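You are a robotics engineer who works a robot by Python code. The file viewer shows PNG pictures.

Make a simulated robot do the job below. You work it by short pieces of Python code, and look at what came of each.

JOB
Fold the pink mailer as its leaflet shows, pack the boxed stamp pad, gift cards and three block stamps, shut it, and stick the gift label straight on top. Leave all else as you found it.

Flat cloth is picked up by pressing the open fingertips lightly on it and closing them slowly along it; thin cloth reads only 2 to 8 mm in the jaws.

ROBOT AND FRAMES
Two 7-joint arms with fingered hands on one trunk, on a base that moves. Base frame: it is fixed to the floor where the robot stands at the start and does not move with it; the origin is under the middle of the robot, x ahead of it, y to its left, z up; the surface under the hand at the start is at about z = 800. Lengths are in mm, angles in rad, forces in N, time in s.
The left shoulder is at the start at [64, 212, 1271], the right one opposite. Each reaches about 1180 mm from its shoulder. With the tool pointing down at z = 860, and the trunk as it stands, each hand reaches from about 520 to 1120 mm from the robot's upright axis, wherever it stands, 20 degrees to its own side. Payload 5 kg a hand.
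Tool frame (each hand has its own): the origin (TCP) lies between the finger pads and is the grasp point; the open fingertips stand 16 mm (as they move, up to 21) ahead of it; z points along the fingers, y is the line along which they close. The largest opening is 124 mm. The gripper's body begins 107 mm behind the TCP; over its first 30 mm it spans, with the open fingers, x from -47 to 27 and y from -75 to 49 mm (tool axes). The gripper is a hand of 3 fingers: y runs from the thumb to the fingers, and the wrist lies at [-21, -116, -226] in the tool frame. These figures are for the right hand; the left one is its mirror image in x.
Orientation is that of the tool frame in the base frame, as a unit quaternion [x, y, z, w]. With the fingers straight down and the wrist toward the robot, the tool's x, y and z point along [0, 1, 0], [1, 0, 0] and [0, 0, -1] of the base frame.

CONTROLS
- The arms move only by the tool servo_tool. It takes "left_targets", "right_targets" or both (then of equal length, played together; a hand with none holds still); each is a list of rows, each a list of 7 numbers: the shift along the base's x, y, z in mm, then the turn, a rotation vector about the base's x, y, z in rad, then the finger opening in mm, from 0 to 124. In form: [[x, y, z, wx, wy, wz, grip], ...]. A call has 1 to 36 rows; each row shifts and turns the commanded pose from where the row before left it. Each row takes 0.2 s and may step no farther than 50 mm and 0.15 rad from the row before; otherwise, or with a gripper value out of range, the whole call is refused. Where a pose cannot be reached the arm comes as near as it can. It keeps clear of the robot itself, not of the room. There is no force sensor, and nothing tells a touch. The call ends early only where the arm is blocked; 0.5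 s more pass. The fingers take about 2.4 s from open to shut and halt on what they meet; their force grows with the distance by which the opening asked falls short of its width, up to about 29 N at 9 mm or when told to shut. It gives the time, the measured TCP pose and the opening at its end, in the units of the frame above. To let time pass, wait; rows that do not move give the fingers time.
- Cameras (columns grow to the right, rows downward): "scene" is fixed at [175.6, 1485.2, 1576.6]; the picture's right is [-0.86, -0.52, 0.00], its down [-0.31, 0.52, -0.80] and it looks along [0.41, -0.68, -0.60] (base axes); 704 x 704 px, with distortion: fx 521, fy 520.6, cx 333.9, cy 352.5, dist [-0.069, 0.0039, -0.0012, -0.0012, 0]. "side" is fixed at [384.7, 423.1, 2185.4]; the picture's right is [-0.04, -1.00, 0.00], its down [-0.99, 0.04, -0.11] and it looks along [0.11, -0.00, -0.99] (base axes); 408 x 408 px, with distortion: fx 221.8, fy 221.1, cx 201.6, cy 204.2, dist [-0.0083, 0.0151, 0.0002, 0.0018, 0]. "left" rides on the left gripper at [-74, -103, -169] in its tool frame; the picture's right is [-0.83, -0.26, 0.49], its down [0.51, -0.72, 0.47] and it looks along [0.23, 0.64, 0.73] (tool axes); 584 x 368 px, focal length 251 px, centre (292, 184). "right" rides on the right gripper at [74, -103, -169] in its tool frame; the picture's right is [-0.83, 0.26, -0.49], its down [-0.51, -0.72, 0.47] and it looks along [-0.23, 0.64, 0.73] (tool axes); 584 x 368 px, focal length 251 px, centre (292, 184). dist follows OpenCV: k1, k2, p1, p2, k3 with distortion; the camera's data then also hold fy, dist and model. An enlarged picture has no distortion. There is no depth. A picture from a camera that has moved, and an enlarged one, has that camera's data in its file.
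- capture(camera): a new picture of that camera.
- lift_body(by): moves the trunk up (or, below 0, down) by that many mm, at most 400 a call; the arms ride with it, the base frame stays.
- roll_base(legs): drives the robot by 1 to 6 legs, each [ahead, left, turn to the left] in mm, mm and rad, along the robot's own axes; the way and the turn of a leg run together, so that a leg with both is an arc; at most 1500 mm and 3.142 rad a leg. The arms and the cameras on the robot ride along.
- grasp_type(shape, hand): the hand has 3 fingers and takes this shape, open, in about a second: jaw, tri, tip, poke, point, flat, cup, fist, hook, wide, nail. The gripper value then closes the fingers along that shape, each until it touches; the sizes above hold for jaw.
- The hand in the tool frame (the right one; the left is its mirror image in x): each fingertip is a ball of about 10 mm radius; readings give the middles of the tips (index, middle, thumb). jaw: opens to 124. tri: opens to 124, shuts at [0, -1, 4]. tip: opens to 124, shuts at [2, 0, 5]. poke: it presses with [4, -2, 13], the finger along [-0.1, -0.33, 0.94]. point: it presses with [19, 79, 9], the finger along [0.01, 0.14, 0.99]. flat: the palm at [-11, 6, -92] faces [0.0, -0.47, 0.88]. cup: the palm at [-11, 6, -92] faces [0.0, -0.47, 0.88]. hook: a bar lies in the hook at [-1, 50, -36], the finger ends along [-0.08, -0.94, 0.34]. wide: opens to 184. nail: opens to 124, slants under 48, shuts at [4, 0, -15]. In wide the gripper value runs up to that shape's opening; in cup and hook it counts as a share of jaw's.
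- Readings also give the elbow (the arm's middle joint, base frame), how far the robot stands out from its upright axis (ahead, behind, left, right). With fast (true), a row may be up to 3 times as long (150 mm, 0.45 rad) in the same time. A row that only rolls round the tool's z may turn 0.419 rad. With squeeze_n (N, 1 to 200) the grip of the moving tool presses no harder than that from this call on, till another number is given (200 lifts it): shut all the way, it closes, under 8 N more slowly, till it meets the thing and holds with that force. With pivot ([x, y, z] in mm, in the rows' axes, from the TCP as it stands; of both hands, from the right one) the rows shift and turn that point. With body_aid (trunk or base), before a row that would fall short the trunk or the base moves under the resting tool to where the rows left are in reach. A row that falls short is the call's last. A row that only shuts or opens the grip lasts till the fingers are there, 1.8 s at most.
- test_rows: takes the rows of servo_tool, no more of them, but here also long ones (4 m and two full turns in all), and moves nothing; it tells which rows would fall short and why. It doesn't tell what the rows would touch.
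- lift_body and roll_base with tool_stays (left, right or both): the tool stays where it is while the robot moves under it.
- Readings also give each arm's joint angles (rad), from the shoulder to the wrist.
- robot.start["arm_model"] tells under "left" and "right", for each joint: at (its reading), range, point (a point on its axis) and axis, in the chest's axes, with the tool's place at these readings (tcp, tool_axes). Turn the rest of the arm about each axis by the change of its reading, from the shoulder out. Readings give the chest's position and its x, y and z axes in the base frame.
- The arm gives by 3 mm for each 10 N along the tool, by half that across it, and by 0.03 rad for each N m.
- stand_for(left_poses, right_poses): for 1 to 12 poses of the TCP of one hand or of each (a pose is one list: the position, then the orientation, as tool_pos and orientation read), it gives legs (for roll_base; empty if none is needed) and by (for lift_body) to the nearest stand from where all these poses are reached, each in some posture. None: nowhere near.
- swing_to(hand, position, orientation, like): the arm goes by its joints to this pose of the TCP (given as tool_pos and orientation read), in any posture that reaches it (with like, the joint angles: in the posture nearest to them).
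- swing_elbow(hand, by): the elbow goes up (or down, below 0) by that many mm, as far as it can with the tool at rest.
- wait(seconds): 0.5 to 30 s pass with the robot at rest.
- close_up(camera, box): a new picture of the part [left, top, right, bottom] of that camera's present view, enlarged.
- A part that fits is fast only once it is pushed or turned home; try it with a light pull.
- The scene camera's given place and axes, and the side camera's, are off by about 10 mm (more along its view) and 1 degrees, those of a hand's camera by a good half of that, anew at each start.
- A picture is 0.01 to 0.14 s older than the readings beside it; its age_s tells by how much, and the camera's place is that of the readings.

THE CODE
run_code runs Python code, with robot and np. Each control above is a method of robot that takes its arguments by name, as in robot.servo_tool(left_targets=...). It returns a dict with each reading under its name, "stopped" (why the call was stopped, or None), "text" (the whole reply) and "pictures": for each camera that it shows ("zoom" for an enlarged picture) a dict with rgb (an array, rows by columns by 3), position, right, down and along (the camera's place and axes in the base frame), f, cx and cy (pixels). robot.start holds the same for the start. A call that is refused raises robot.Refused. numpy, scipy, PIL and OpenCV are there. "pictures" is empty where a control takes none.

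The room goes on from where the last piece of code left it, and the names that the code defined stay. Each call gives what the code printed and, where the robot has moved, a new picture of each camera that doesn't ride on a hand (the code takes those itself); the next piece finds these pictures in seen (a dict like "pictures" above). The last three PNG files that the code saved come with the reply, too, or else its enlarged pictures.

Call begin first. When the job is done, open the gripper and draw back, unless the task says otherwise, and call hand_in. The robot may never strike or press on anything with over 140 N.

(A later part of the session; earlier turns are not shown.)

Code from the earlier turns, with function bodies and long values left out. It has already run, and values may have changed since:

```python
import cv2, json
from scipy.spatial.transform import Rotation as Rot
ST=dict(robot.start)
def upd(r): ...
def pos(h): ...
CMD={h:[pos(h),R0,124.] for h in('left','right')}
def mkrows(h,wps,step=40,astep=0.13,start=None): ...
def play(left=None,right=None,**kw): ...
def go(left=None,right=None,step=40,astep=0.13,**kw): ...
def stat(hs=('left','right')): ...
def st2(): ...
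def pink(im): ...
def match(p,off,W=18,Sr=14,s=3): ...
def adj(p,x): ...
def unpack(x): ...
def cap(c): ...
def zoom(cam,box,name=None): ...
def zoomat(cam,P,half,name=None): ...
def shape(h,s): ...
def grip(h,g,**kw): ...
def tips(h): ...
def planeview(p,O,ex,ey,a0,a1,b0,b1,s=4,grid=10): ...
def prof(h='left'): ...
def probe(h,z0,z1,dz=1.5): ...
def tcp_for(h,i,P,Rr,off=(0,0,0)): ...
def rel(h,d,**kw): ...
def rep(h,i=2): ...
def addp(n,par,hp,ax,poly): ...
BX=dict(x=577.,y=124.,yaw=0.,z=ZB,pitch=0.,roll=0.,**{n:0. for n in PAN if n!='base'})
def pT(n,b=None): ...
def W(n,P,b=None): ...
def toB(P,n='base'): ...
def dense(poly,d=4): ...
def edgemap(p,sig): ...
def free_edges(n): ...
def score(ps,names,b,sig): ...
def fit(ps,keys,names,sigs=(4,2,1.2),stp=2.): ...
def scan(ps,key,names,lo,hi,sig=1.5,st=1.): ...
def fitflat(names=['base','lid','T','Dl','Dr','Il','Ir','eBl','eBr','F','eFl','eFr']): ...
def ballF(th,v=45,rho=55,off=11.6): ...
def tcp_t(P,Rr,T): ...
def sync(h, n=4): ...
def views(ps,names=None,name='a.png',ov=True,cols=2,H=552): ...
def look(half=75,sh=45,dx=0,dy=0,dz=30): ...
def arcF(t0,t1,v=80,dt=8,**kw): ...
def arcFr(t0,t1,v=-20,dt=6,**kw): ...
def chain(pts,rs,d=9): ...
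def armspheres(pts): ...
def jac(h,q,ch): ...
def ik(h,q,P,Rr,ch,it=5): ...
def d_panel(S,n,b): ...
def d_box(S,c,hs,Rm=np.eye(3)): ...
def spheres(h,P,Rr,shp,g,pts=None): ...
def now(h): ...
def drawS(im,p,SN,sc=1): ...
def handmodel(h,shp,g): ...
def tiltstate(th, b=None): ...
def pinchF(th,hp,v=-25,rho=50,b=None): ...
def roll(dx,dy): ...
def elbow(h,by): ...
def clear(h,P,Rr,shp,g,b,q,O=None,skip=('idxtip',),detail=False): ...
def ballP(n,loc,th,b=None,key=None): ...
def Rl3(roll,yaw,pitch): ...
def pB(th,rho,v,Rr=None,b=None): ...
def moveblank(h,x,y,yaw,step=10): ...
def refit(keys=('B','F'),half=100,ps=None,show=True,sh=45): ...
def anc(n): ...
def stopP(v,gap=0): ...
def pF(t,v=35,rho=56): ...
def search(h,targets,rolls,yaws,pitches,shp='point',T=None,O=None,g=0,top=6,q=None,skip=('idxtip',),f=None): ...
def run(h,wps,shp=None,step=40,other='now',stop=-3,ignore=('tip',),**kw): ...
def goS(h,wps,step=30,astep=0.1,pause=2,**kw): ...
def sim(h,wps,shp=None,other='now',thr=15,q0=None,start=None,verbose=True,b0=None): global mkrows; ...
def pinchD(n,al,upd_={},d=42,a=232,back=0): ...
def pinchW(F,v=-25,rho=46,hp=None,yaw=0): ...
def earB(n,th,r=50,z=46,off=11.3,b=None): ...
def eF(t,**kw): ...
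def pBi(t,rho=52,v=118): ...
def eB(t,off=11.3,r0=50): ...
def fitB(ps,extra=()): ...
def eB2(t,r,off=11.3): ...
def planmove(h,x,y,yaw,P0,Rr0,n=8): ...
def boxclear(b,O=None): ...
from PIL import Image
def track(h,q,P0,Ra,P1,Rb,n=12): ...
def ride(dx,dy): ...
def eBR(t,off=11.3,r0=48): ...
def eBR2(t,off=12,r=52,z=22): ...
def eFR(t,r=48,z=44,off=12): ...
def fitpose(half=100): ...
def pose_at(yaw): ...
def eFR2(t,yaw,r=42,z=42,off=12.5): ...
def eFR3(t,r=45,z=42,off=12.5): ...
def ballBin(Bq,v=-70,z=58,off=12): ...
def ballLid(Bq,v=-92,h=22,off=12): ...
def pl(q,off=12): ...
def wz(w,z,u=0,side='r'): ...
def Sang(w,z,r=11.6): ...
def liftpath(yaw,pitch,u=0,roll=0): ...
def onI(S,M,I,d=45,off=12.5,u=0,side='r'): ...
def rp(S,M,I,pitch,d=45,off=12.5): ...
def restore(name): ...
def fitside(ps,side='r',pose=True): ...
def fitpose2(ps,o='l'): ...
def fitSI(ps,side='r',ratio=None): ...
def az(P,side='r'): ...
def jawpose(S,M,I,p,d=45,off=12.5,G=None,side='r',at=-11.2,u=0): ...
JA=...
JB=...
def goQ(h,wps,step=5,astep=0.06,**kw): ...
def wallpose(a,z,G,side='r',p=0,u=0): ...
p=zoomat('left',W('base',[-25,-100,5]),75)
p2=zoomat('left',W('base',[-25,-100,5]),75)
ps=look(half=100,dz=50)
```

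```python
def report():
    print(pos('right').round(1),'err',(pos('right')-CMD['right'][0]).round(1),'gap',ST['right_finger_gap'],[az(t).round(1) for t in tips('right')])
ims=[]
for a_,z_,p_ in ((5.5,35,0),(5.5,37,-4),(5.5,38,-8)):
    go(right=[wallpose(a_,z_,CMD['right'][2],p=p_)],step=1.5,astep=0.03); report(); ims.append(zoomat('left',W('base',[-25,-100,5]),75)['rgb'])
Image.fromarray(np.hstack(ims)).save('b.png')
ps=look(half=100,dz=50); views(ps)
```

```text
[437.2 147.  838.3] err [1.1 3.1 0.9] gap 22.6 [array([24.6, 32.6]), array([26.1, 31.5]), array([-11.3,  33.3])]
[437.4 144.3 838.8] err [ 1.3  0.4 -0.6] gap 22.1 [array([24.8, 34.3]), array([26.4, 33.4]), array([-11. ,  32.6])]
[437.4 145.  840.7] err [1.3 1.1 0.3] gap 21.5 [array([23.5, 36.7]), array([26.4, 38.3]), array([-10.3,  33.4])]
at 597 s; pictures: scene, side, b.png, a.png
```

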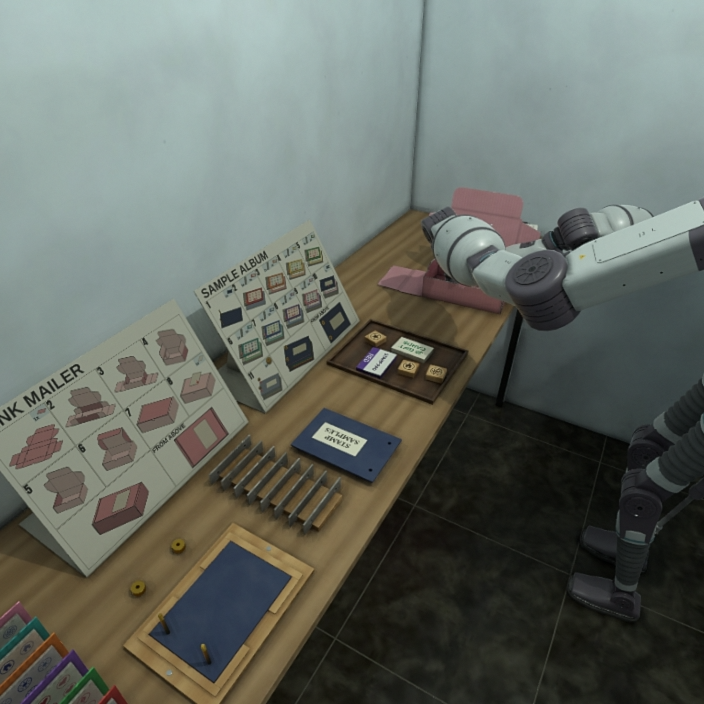

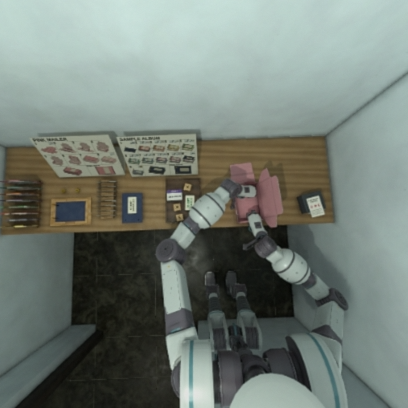

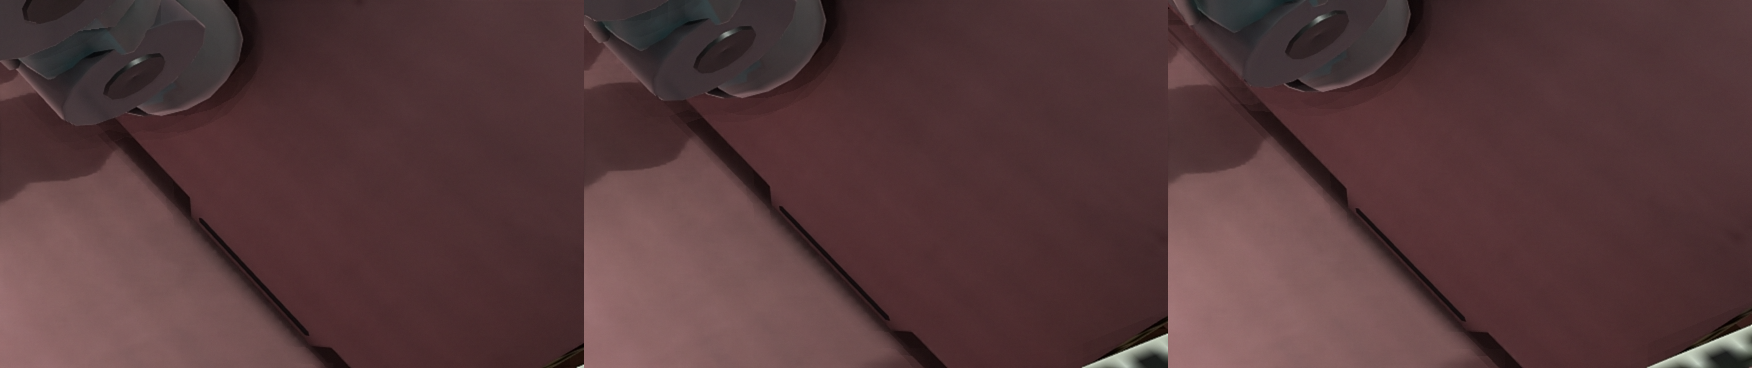

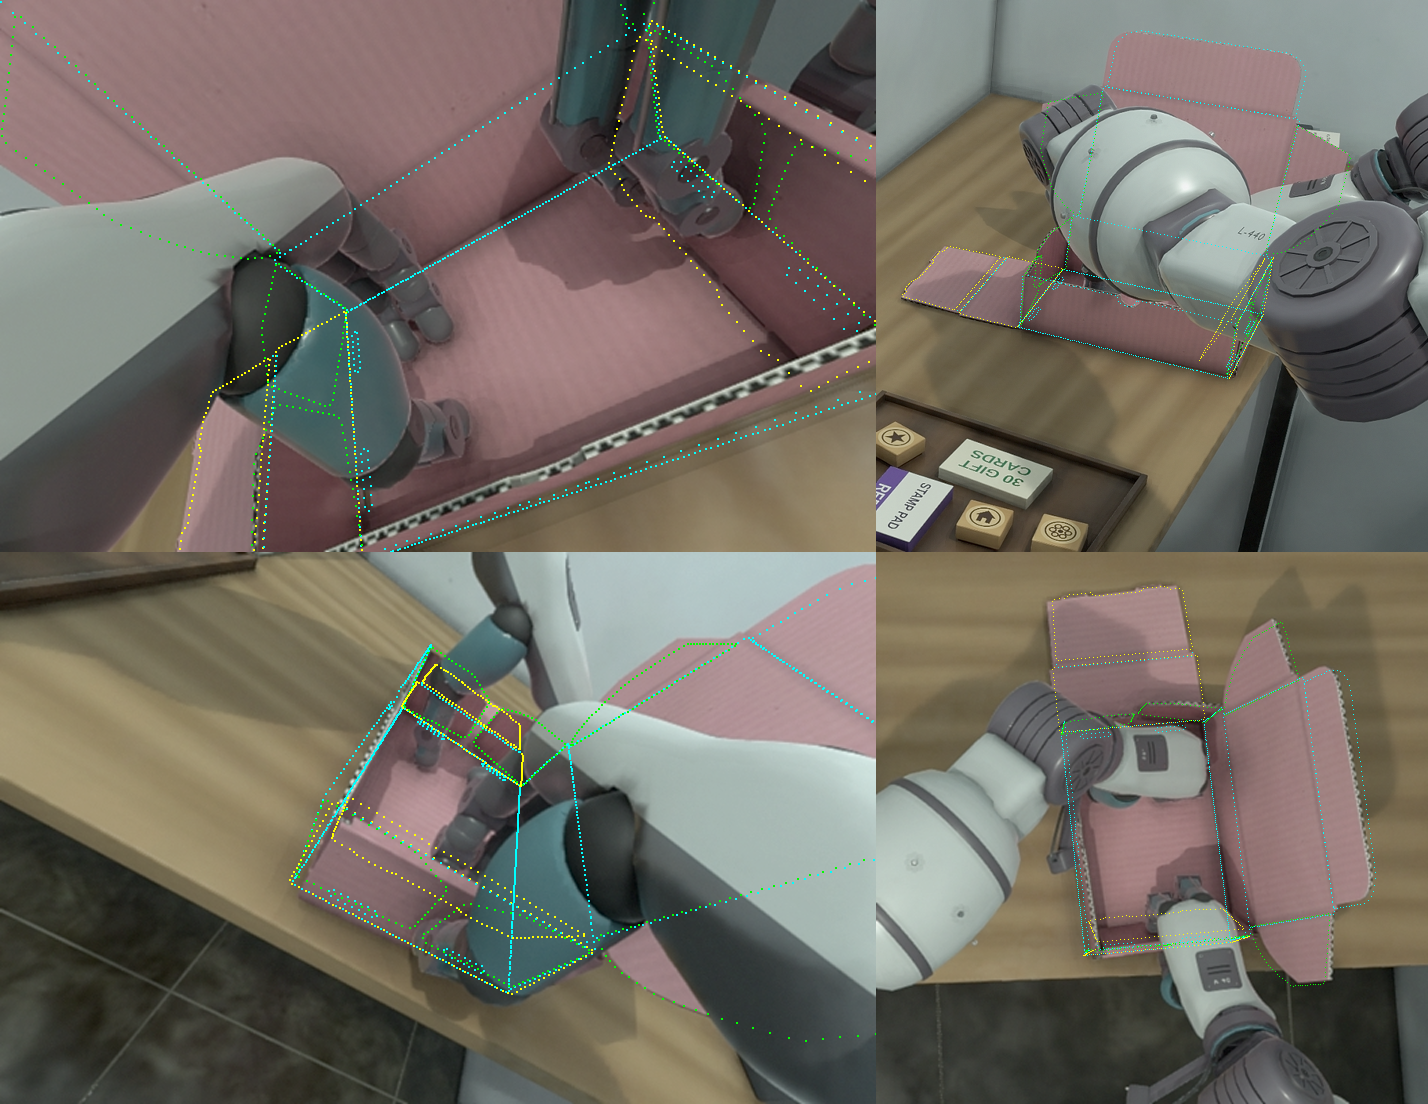

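```python
fitpose2(ps); scan(ps,'F',['F','eFl'],75,100); fit(ps,['B','lid'],['lid','T','Dl','Dr'])
pa=zoomat('right',W('base',[-66,-108,55]),50); pb=zoomat('side',W('base',[-45,-100,50]),9); pc=zoomat('left',W('base',[-15,-105,40]),130); pd=zoomat('scene',W('base',[-73,-108,40]),25)
def brt(im,gm=0.6): return (255*(im/255.)**gm).astype(np.uint8)
def tile(ims,name='b.png',H=500,cols=2,gm=0.65):
    ims=[cv2.resize(brt(i['rgb'] if isinstance(i,dict) else i,gm),None,fx=H/(i['rgb'] if isinstance(i,dict) else i).shape[0],fy=H/(i['rgb'] if isinstance(i,dict) else i).shape[0],interpolation=cv2.INTER_CUBIC)[:H] for i in ims]
    rows=[np.hstack(ims[k:k+cols]) for k in range(0,len(ims),cols)]; Wm=max(r.shape[1] for r in rows)
    Image.fromarray(np.vstack([np.pad(r,((0,0),(0,Wm-r.shape[1]),(0,0))) for r in rows])).save(name)
tile([pa,pb,pc,pd])
```

```text
{'x': np.float64(546.7), 'y': np.float64(145.6), 'yaw': np.float64(-83.8)} score 1.869
F 84.0 [(84.0, 2.05), (93.0, 1.43), (89.0, 1.32)]
{'B': np.float64(95.2), 'lid': np.float64(-18.1)} score 0.989
at 597 s; pictures: b.png
```

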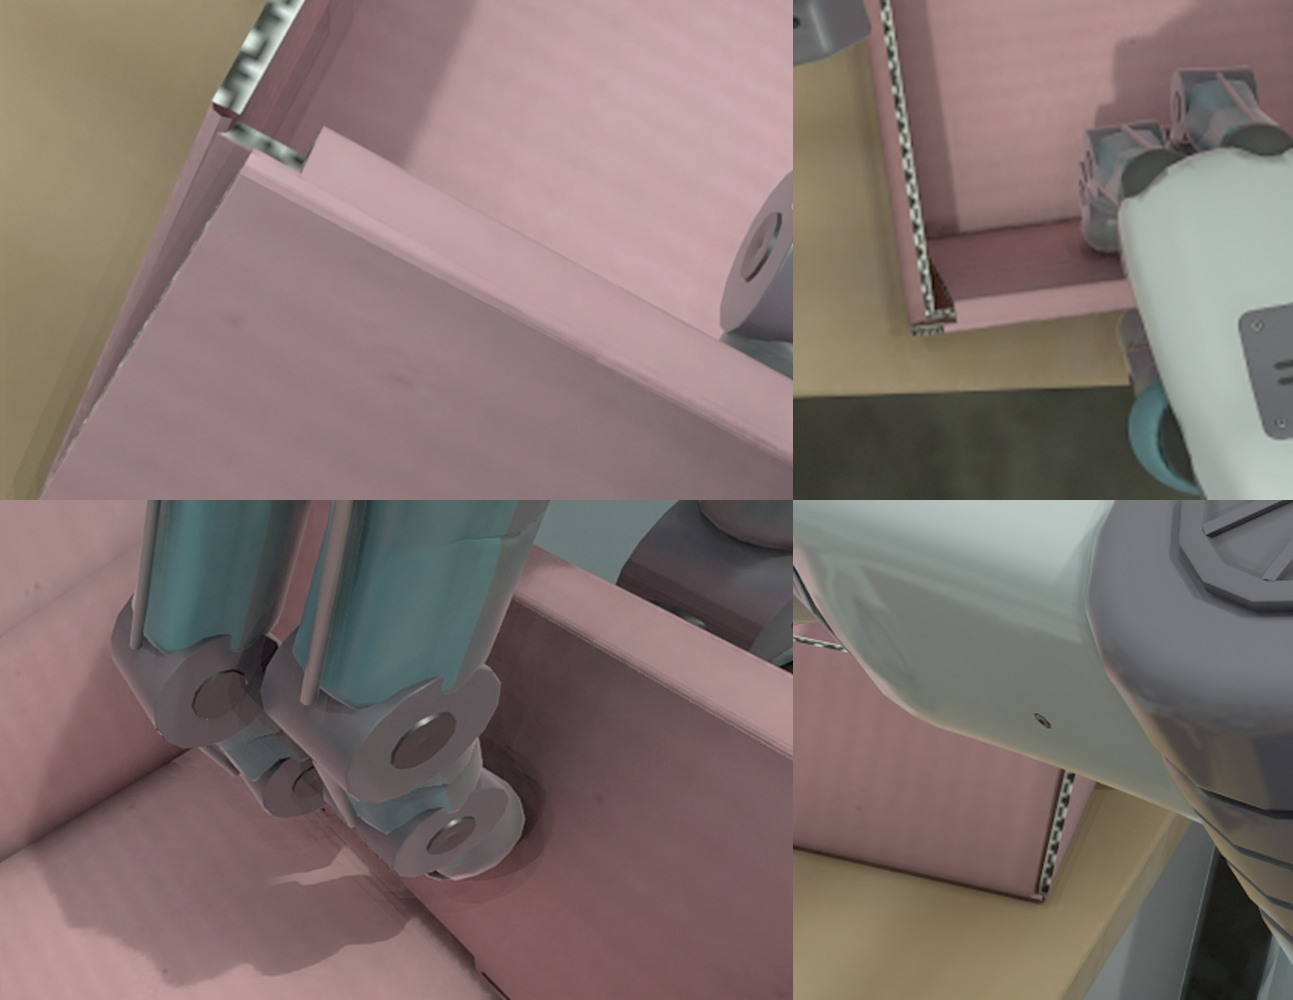

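```python
BX.update(B=90,lid=-12,F=88)
def wallpose(a,z,G,side='r',p=0,u=-4):
    sg=1 if side=='r' else -1
    Rr=Rl3(0,90*sg,p); return (wz(-a,z,u,side),Rr,G)
print(toB(CMD['right'][0]),az(CMD['right'][0]))
ims=[]
go(right=[wallpose(5,38,CMD['right'][2],p=-8,u=toB(CMD['right'][0])[0])],step=1.5,astep=0.03); report()
for sq in (20,28):
    grip('right',4 if sq==20 else 0,squeeze_n=sq); report(); ims.append(zoomat('left',W('base',[-25,-100,5]),75)['rgb'])
tile(ims)
ps=look(half=100,dz=50); fitpose2(ps); scan(ps,'Ir',['Ir'],60,95); views(ps)
```

```text
[ -10.14976966 -110.16175592   38.        ] [ 4.83824408 38.        ]
[437.4 144.8 840.8] err [1.1 0.9 0.4] gap 20.6 [array([24. , 37.5]), array([23. , 38.1]), array([-11.3,  32.4])]
[437.2 144.7 840.9] err [0.9 0.8 0.5] gap 18.7 [array([23.8, 37.6]), array([22.8, 38.1]), array([-11.5,  32.5])]
[437.3 144.7 841.4] err [1.  0.8 1. ] gap 16.8 [array([22.1, 36.5]), array([22.2, 37.9]), array([-10.6,  33.1])]
{'x': np.float64(546.5), 'y': np.float64(149.6), 'yaw': np.float64(-85.2)} score 1.93
Ir 71.0 [(71.0, 1.54), (75.0, 1.45), (77.0, 1.38)]
at 599 s; pictures: scene, side, b.png, a.png
```

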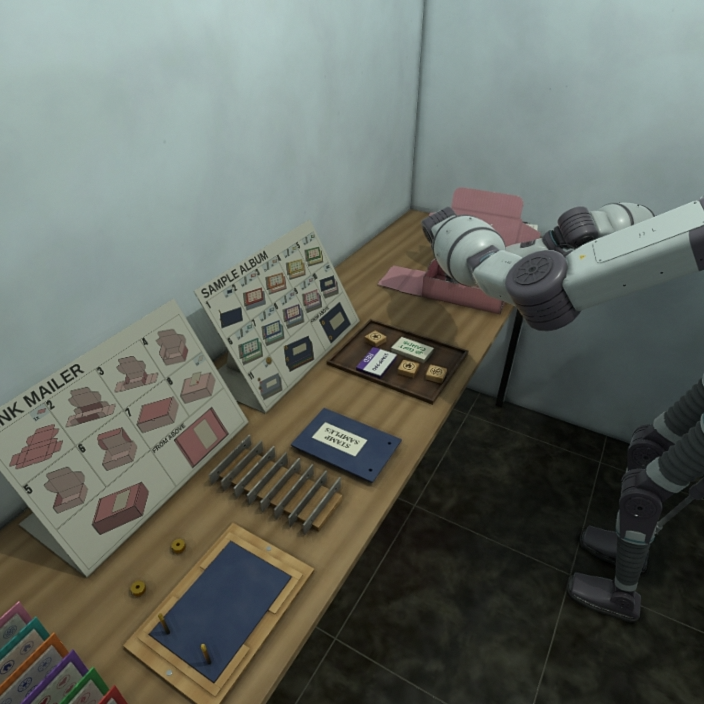

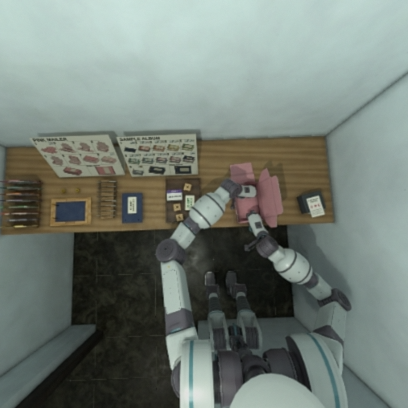

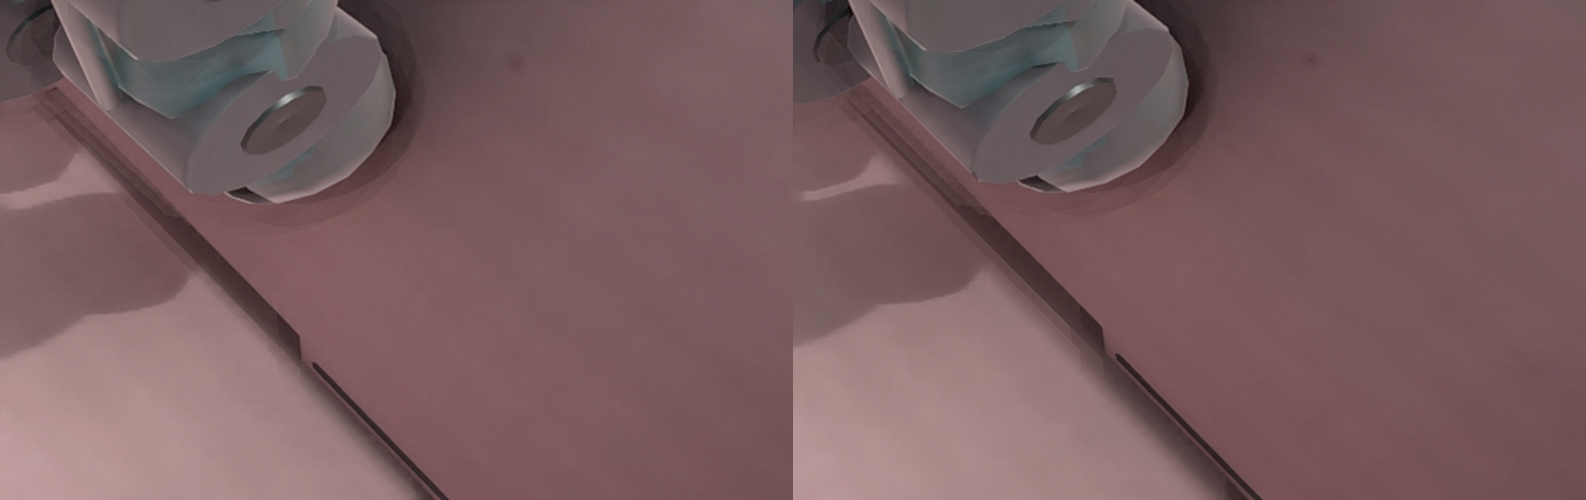

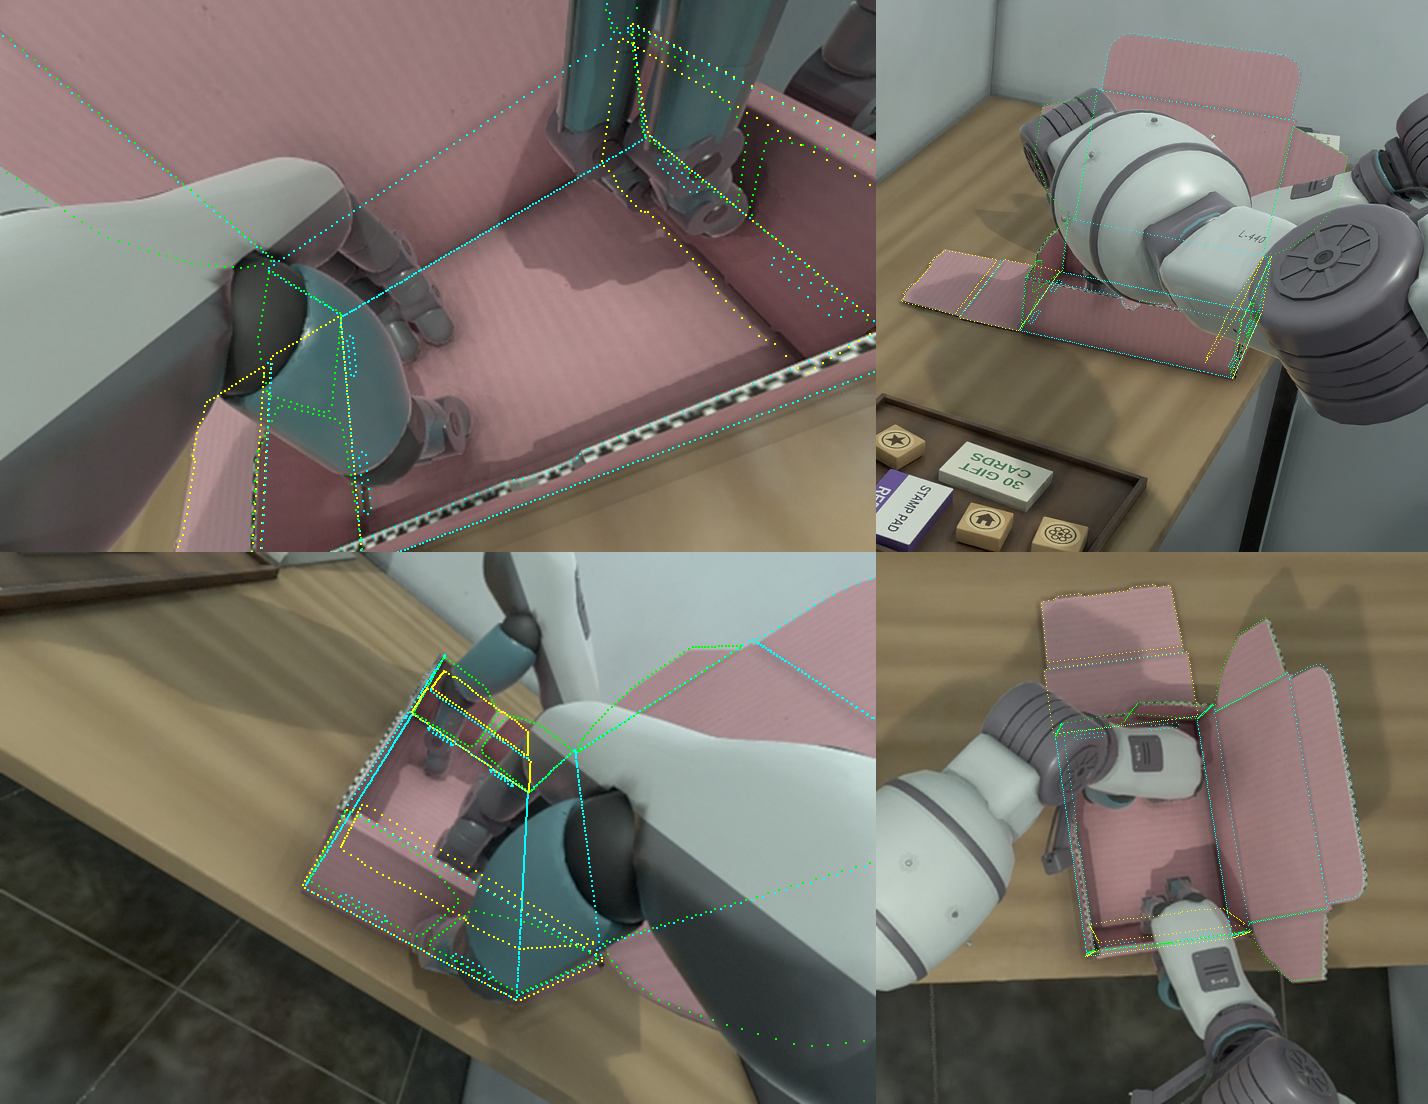

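```python
u0=toB(CMD['right'][0])[0]; print(u0)
grip('right',14,squeeze_n=28); report()
go(right=[wallpose(8,38,20,p=-6,u=u0)],step=50); grip('right',20); report()
go(right=[wallpose(11,38,26,p=-4,u=u0)],step=50); grip('right',26); report()
go(right=[wallpose(13.5,37,31,p=0,u=u0)],step=50); grip('right',31); report()
ps=look(half=100,dz=50); fitpose2(ps); scan(ps,'Ir',['Ir'],50,95); views(ps)
tile([zoomat('left',W('base',[-25,-100,5]),75),zoomat('right',W('base',[-66,-108,55]),50)])
```

```text
-3.554090832158402
[437.5 144.7 841.6] err [1.2 0.8 1.2] gap 16.3 [array([21.9, 37.3]), array([22.4, 38.1]), array([-11.7,  33.4])]
[438.5 145.3 842. ] err [-1.1  1.1  1.6] gap 20.5 [array([25. , 36.3]), array([25.4, 38.2]), array([-13.5,  34. ])]
[442.2 145.3 841.8] err [-0.4  0.9  1.4] gap 26.6 [array([32. , 37.1]), array([31.7, 36.9]), array([-11.6,  34.8])]
[444.  145.9 840.1] err [-1.1  1.3  0.7] gap 32.2 [array([35.3, 33.9]), array([35.8, 33.7]), array([-14.8,  34.7])]
{'x': np.float64(547.1), 'y': np.float64(147.3), 'yaw': np.float64(-84.5)} score 1.882
Ir 61.0 [(61.0, 1.47), (70.0, 1.28), (80.0, 1.15)]
at 604 s; pictures: scene, side, a.png, b.png
```

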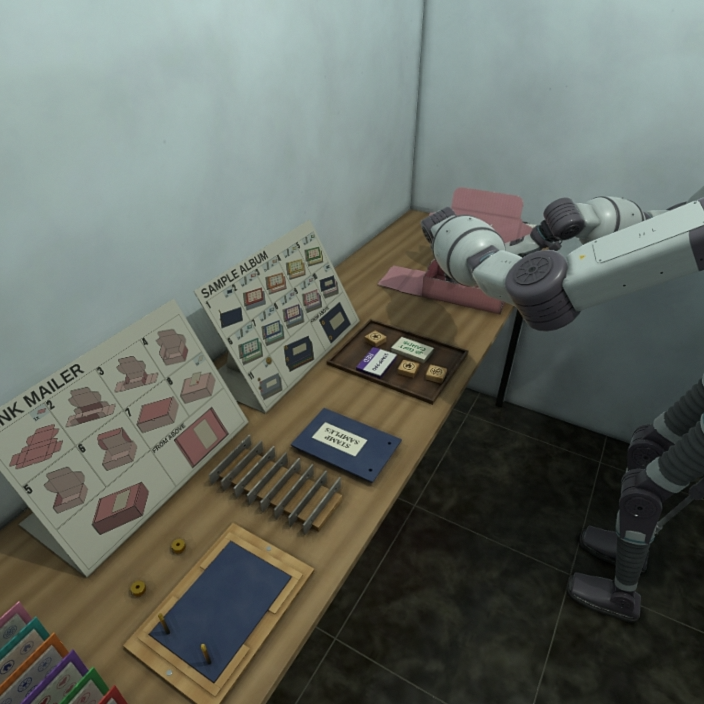

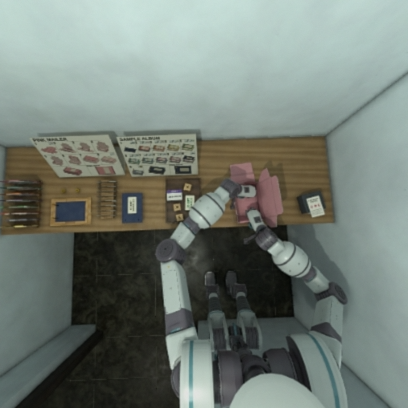

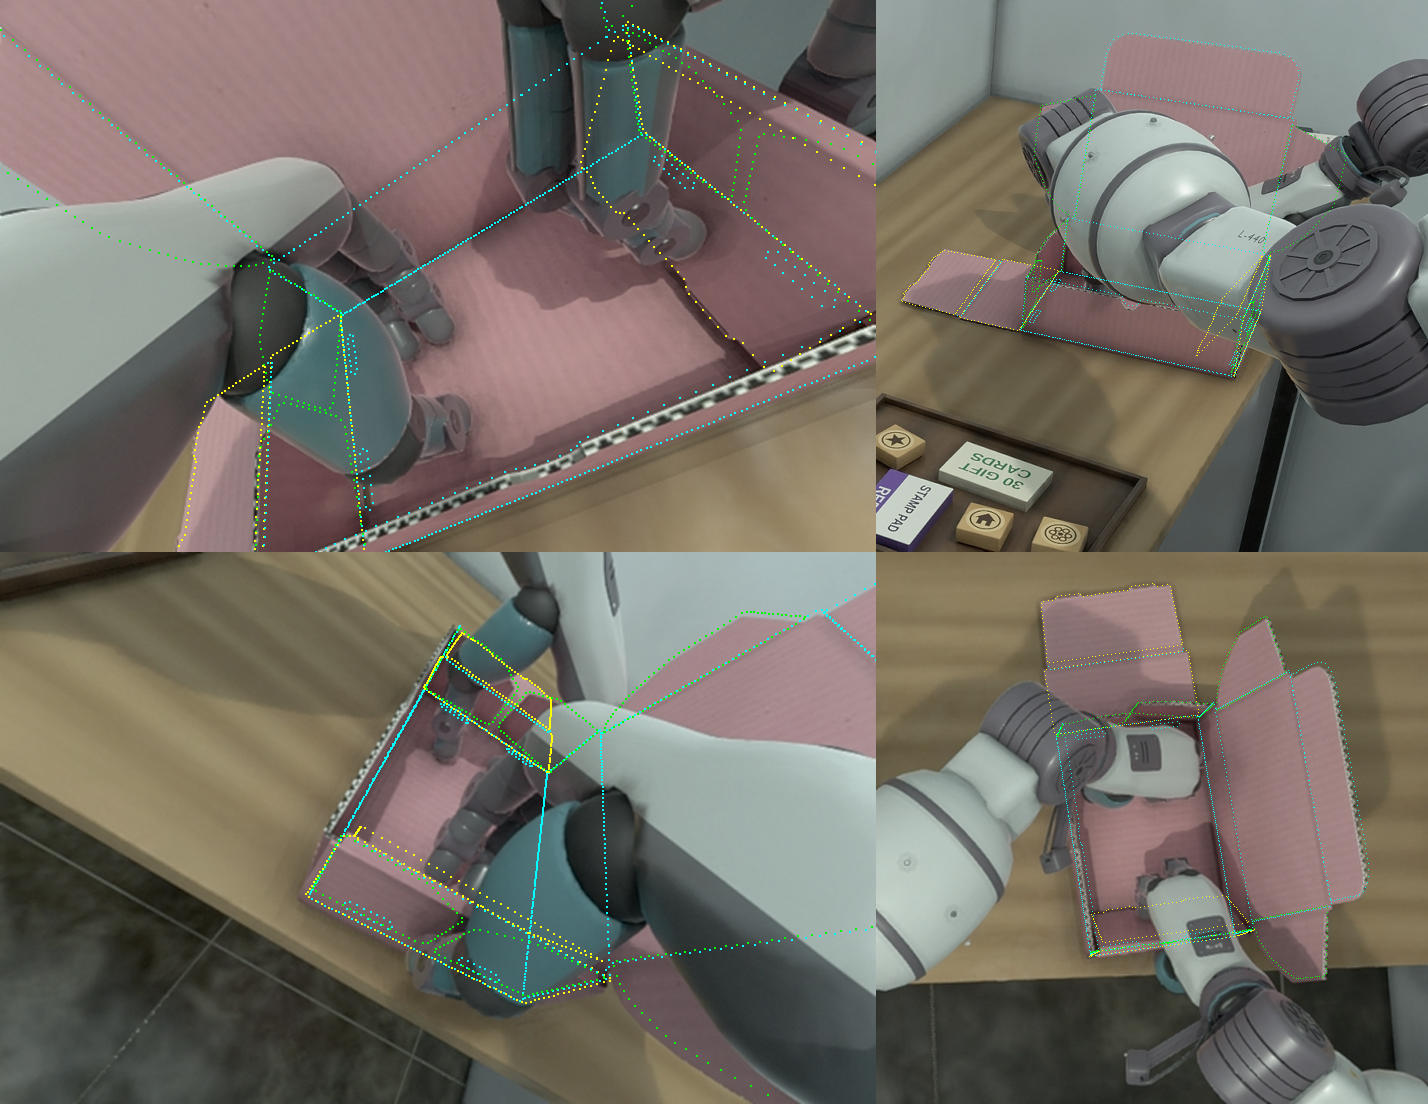

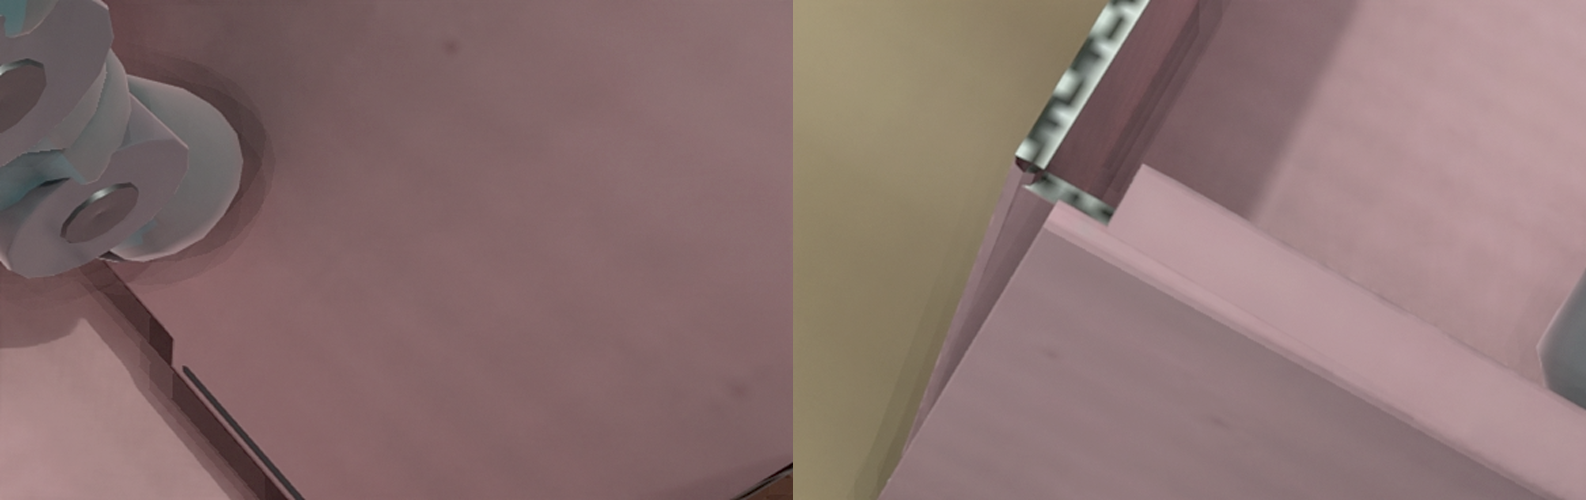

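```python
go(right=[wallpose(17,31,38,p=2,u=u0)],step=50); go(right=[wallpose(18,25,42,p=3,u=u0)],step=50); grip('right',42); report()
ims=[zoomat('left',W('base',[-25,-100,5]),75)]
goQ('right',[wallpose(13,24,30,p=2,u=u0),wallpose(9,24,20,p=0,u=u0)],step=2); grip('right',CMD['right'][2]); report(); ims.append(zoomat('left',W('base',[-25,-100,5]),75))
goQ('right',[wallpose(6,25,10,p=-4,u=u0)],step=1.5,astep=0.03); grip('right',CMD['right'][2]); report(); ims.append(zoomat('left',W('base',[-25,-100,5]),75))
ims.append(zoomat('right',W('base',[-66,-108,55]),50)); tile(ims)
ps=look(half=100,dz=50); fitpose2(ps); scan(ps,'Ir',['Ir'],60,95); views(ps)
```

```text
[451.1 142.3 829.1] err [0.9 0.7 1.7] gap 42.8 [array([50.1, 20.2]), array([49.3, 19.6]), array([-14.4,  24. ])]
[443.1 140.2 828.2] err [ 1.8 -0.5  1.8] gap 19.5 [array([27.5, 20.8]), array([28.4, 23.3]), array([-6.9, 23. ])]
[439.7 140.4 827.5] err [ 1.4 -0.   0.1] gap 12.6 [array([21.1, 22.5]), array([20.2, 24.6]), array([-5.7, 22.6])]
{'x': np.float64(553.4), 'y': np.float64(151.6), 'yaw': np.float64(-86.1)} score 1.922
Ir 60.0 [(76.0, 1.37), (93.0, 1.33), (91.0, 1.32)]
at 611 s; pictures: scene, side, b.png, a.png
```

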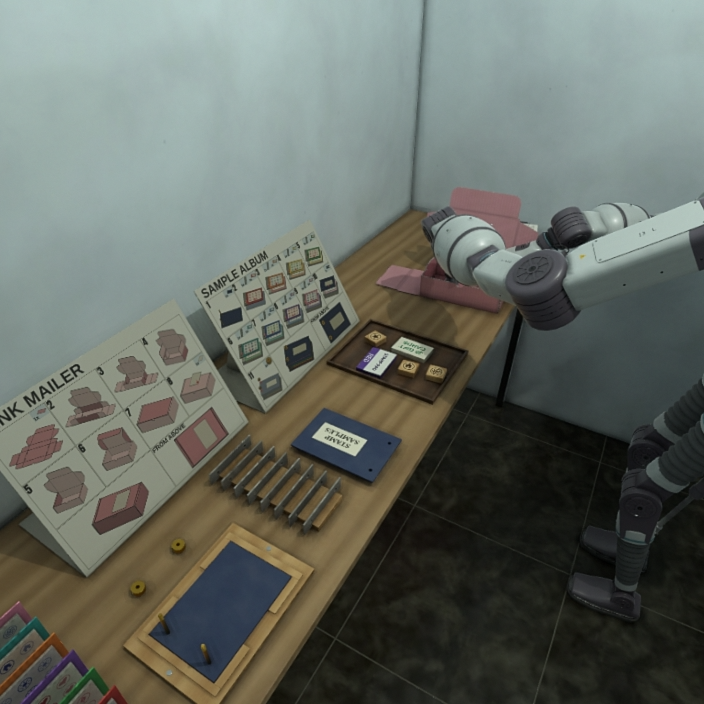

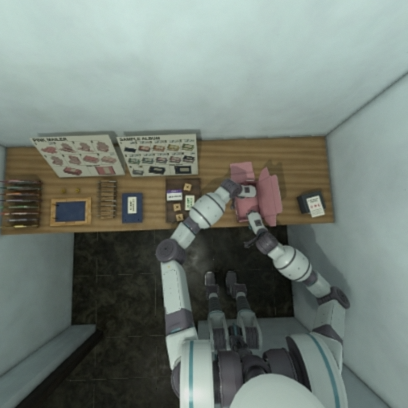

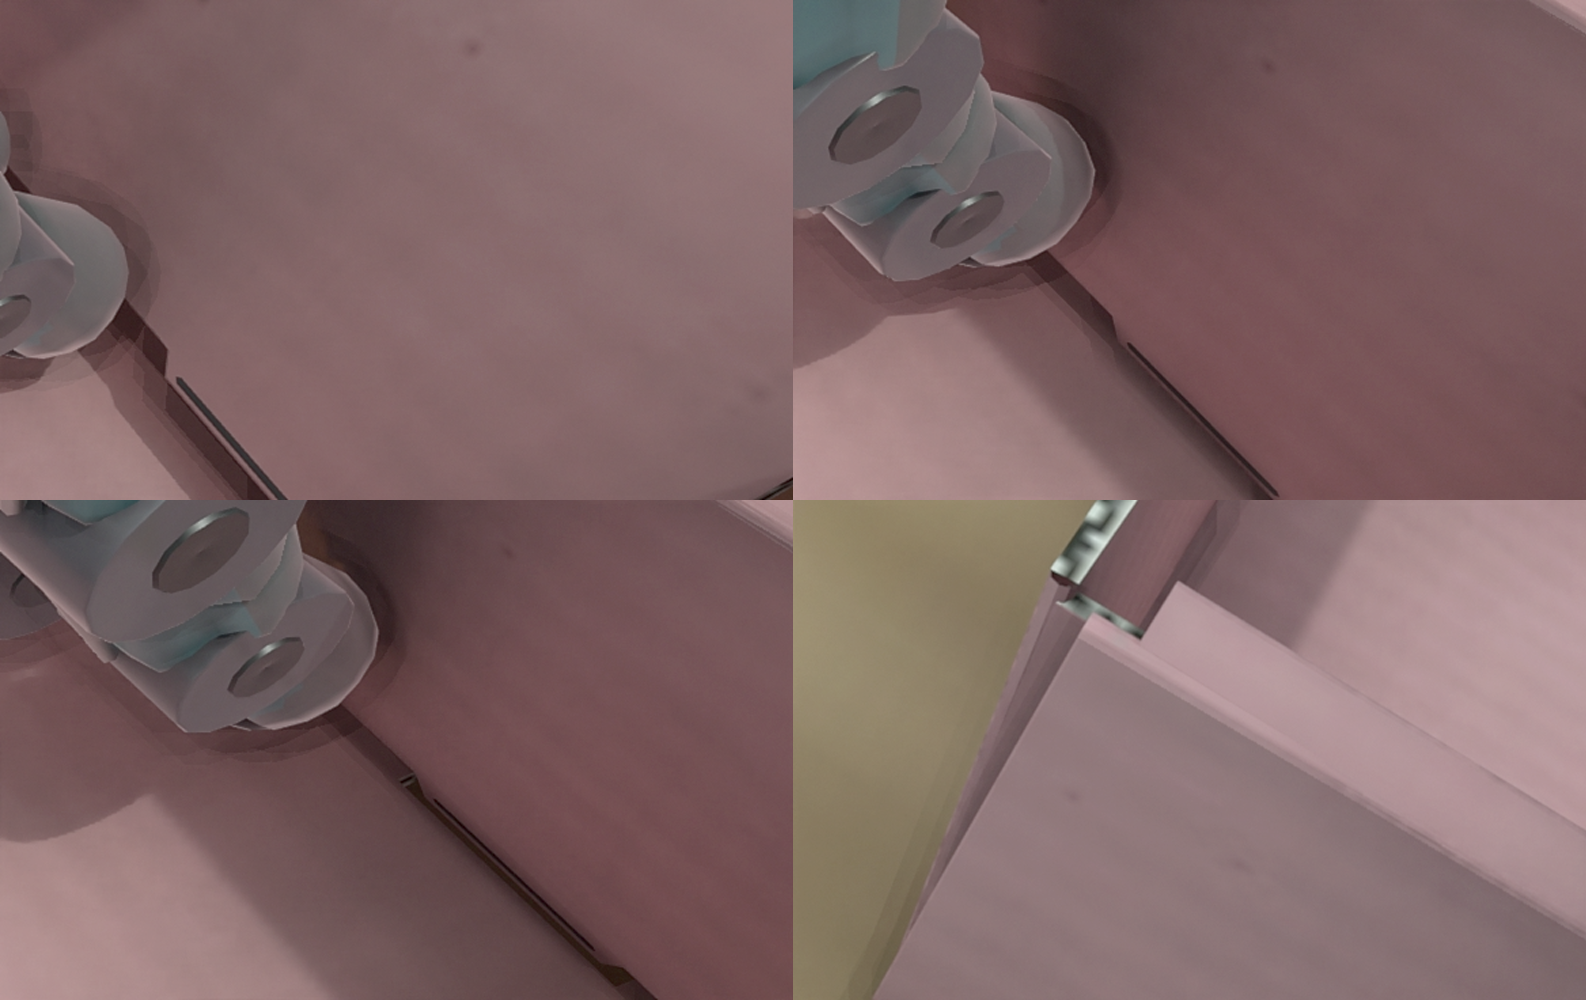

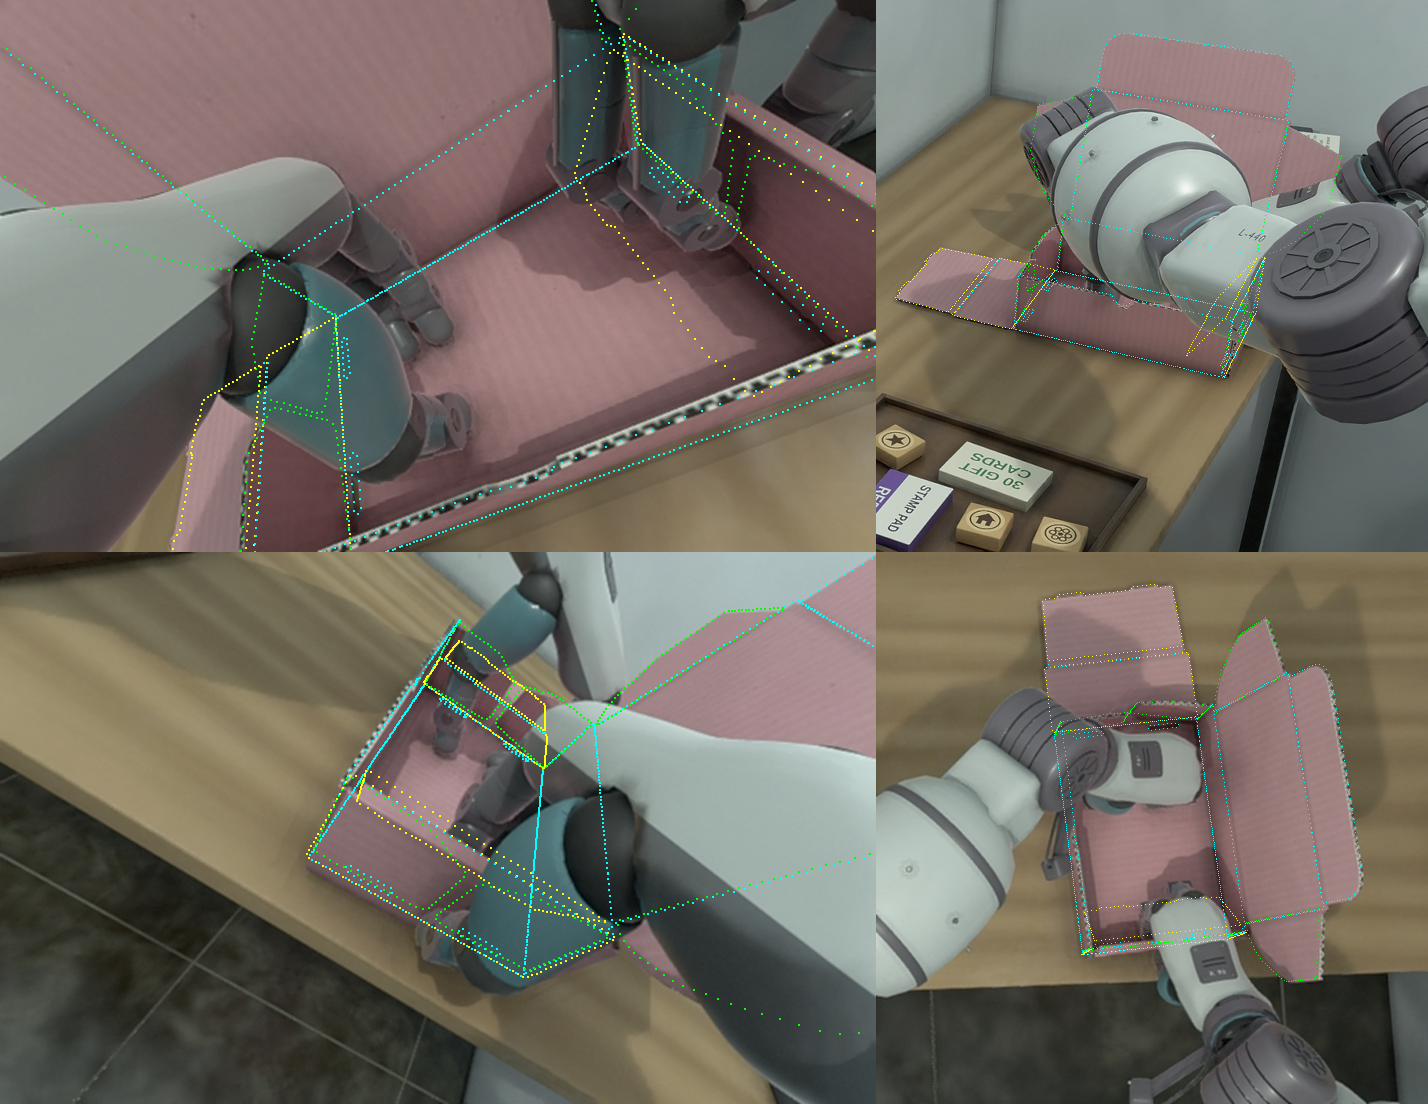

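```python
print(CMD['right'][2]); BX.update(Ir=90,Mr=88,Sr=92)
zl=lambda: zoomat('left',W('base',[-38,-107,3]),55)
grip('right',0,squeeze_n=28); report(); ims=[zl()]
go(right=[(CMD['right'][0]+[0,0,-2],Rl3(0,90,0),0)],step=1,astep=0.03); report(); ims.append(zl())
grip('right',14); report(); ims.append(zl())
grip('right',22); report(); ims.append(zl())
tile(ims)
```

```text
10.0
[439.4 140.4 827.6] err [ 1.1 -0.   0.2] gap 8.8 [array([13. , 22.3]), array([12.4, 22.8]), array([-11.6,  22.8])]
[439.8 140.4 827.5] err [ 1.5 -0.   2.1] gap 8.5 [array([11.5, 20.9]), array([12.2, 21.9]), array([-10.7,  21.5])]
[438.3 141.8 825.4] err [-0.   1.4 -0. ] gap 14.8 [array([13.3, 19. ]), array([13.9, 20.1]), array([-14.8,  20.6])]
[438.3 141.9 825.6] err [-0.   1.5  0.2] gap 22.5 [array([19.8, 17.6]), array([19.6, 18.6]), array([-21.8,  19.9])]
at 614 s; pictures: scene, side, b.png
```

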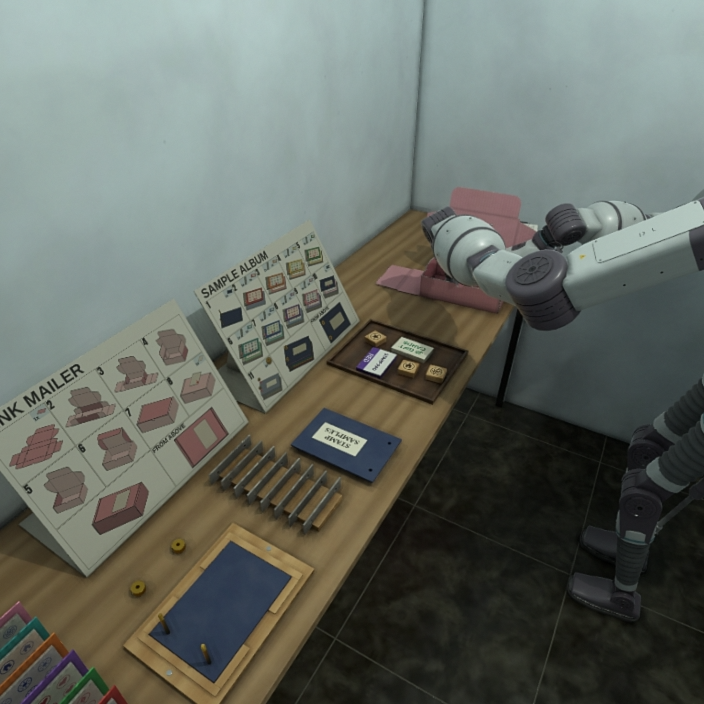

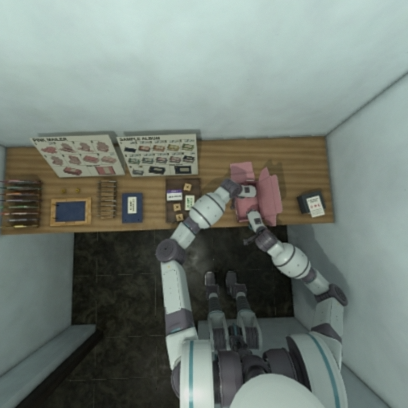

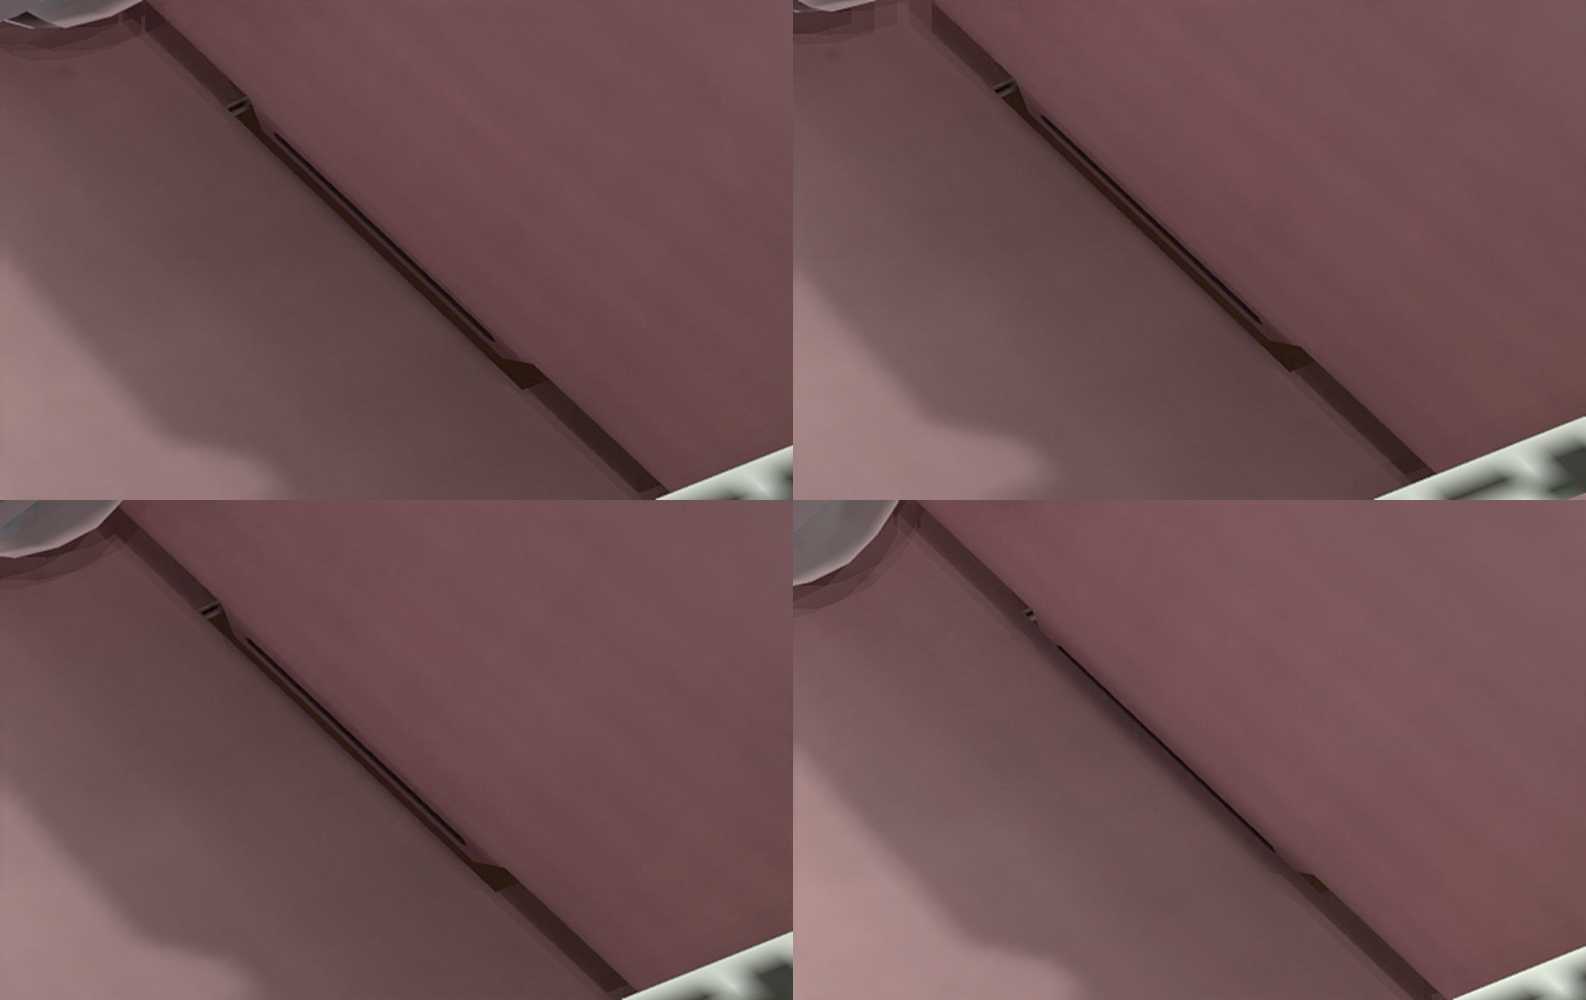

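```python
ims=[]
grip('right',32); report(); ims.append(zl())
grip('right',50); report(); ims.append(zl())
rel('right',[0,0,12]); upd(robot.wait(seconds=1)); ims.append(zl()); ims.append(zoomat('right',W('base',[-66,-108,55]),50))
tile(ims)
ps=look(half=100,dz=50); fitpose2(ps); scan(ps,'Sr',['Sr','Mr'],75,100); views(ps)
```

```text
[438.3 141.9 825.6] err [-0.   1.5  0.2] gap 31.3 [array([24.3, 18.7]), array([25.5, 19.5]), array([-26.2,  20. ])]
[438.2 141.8 825.3] err [-0.1  1.4 -0.1] gap 49.9 [array([33.8, 17.2]), array([33.7, 19.2]), array([-35.7,  19.5])]
{'x': np.float64(553.1), 'y': np.float64(150.3), 'yaw': np.float64(-85.6)} score 2.008
Sr 97.0 [(97.0, 1.13), (76.0, 1.12), (94.0, 1.11)]
at 618 s; pictures: scene, side, b.png, a.png
```

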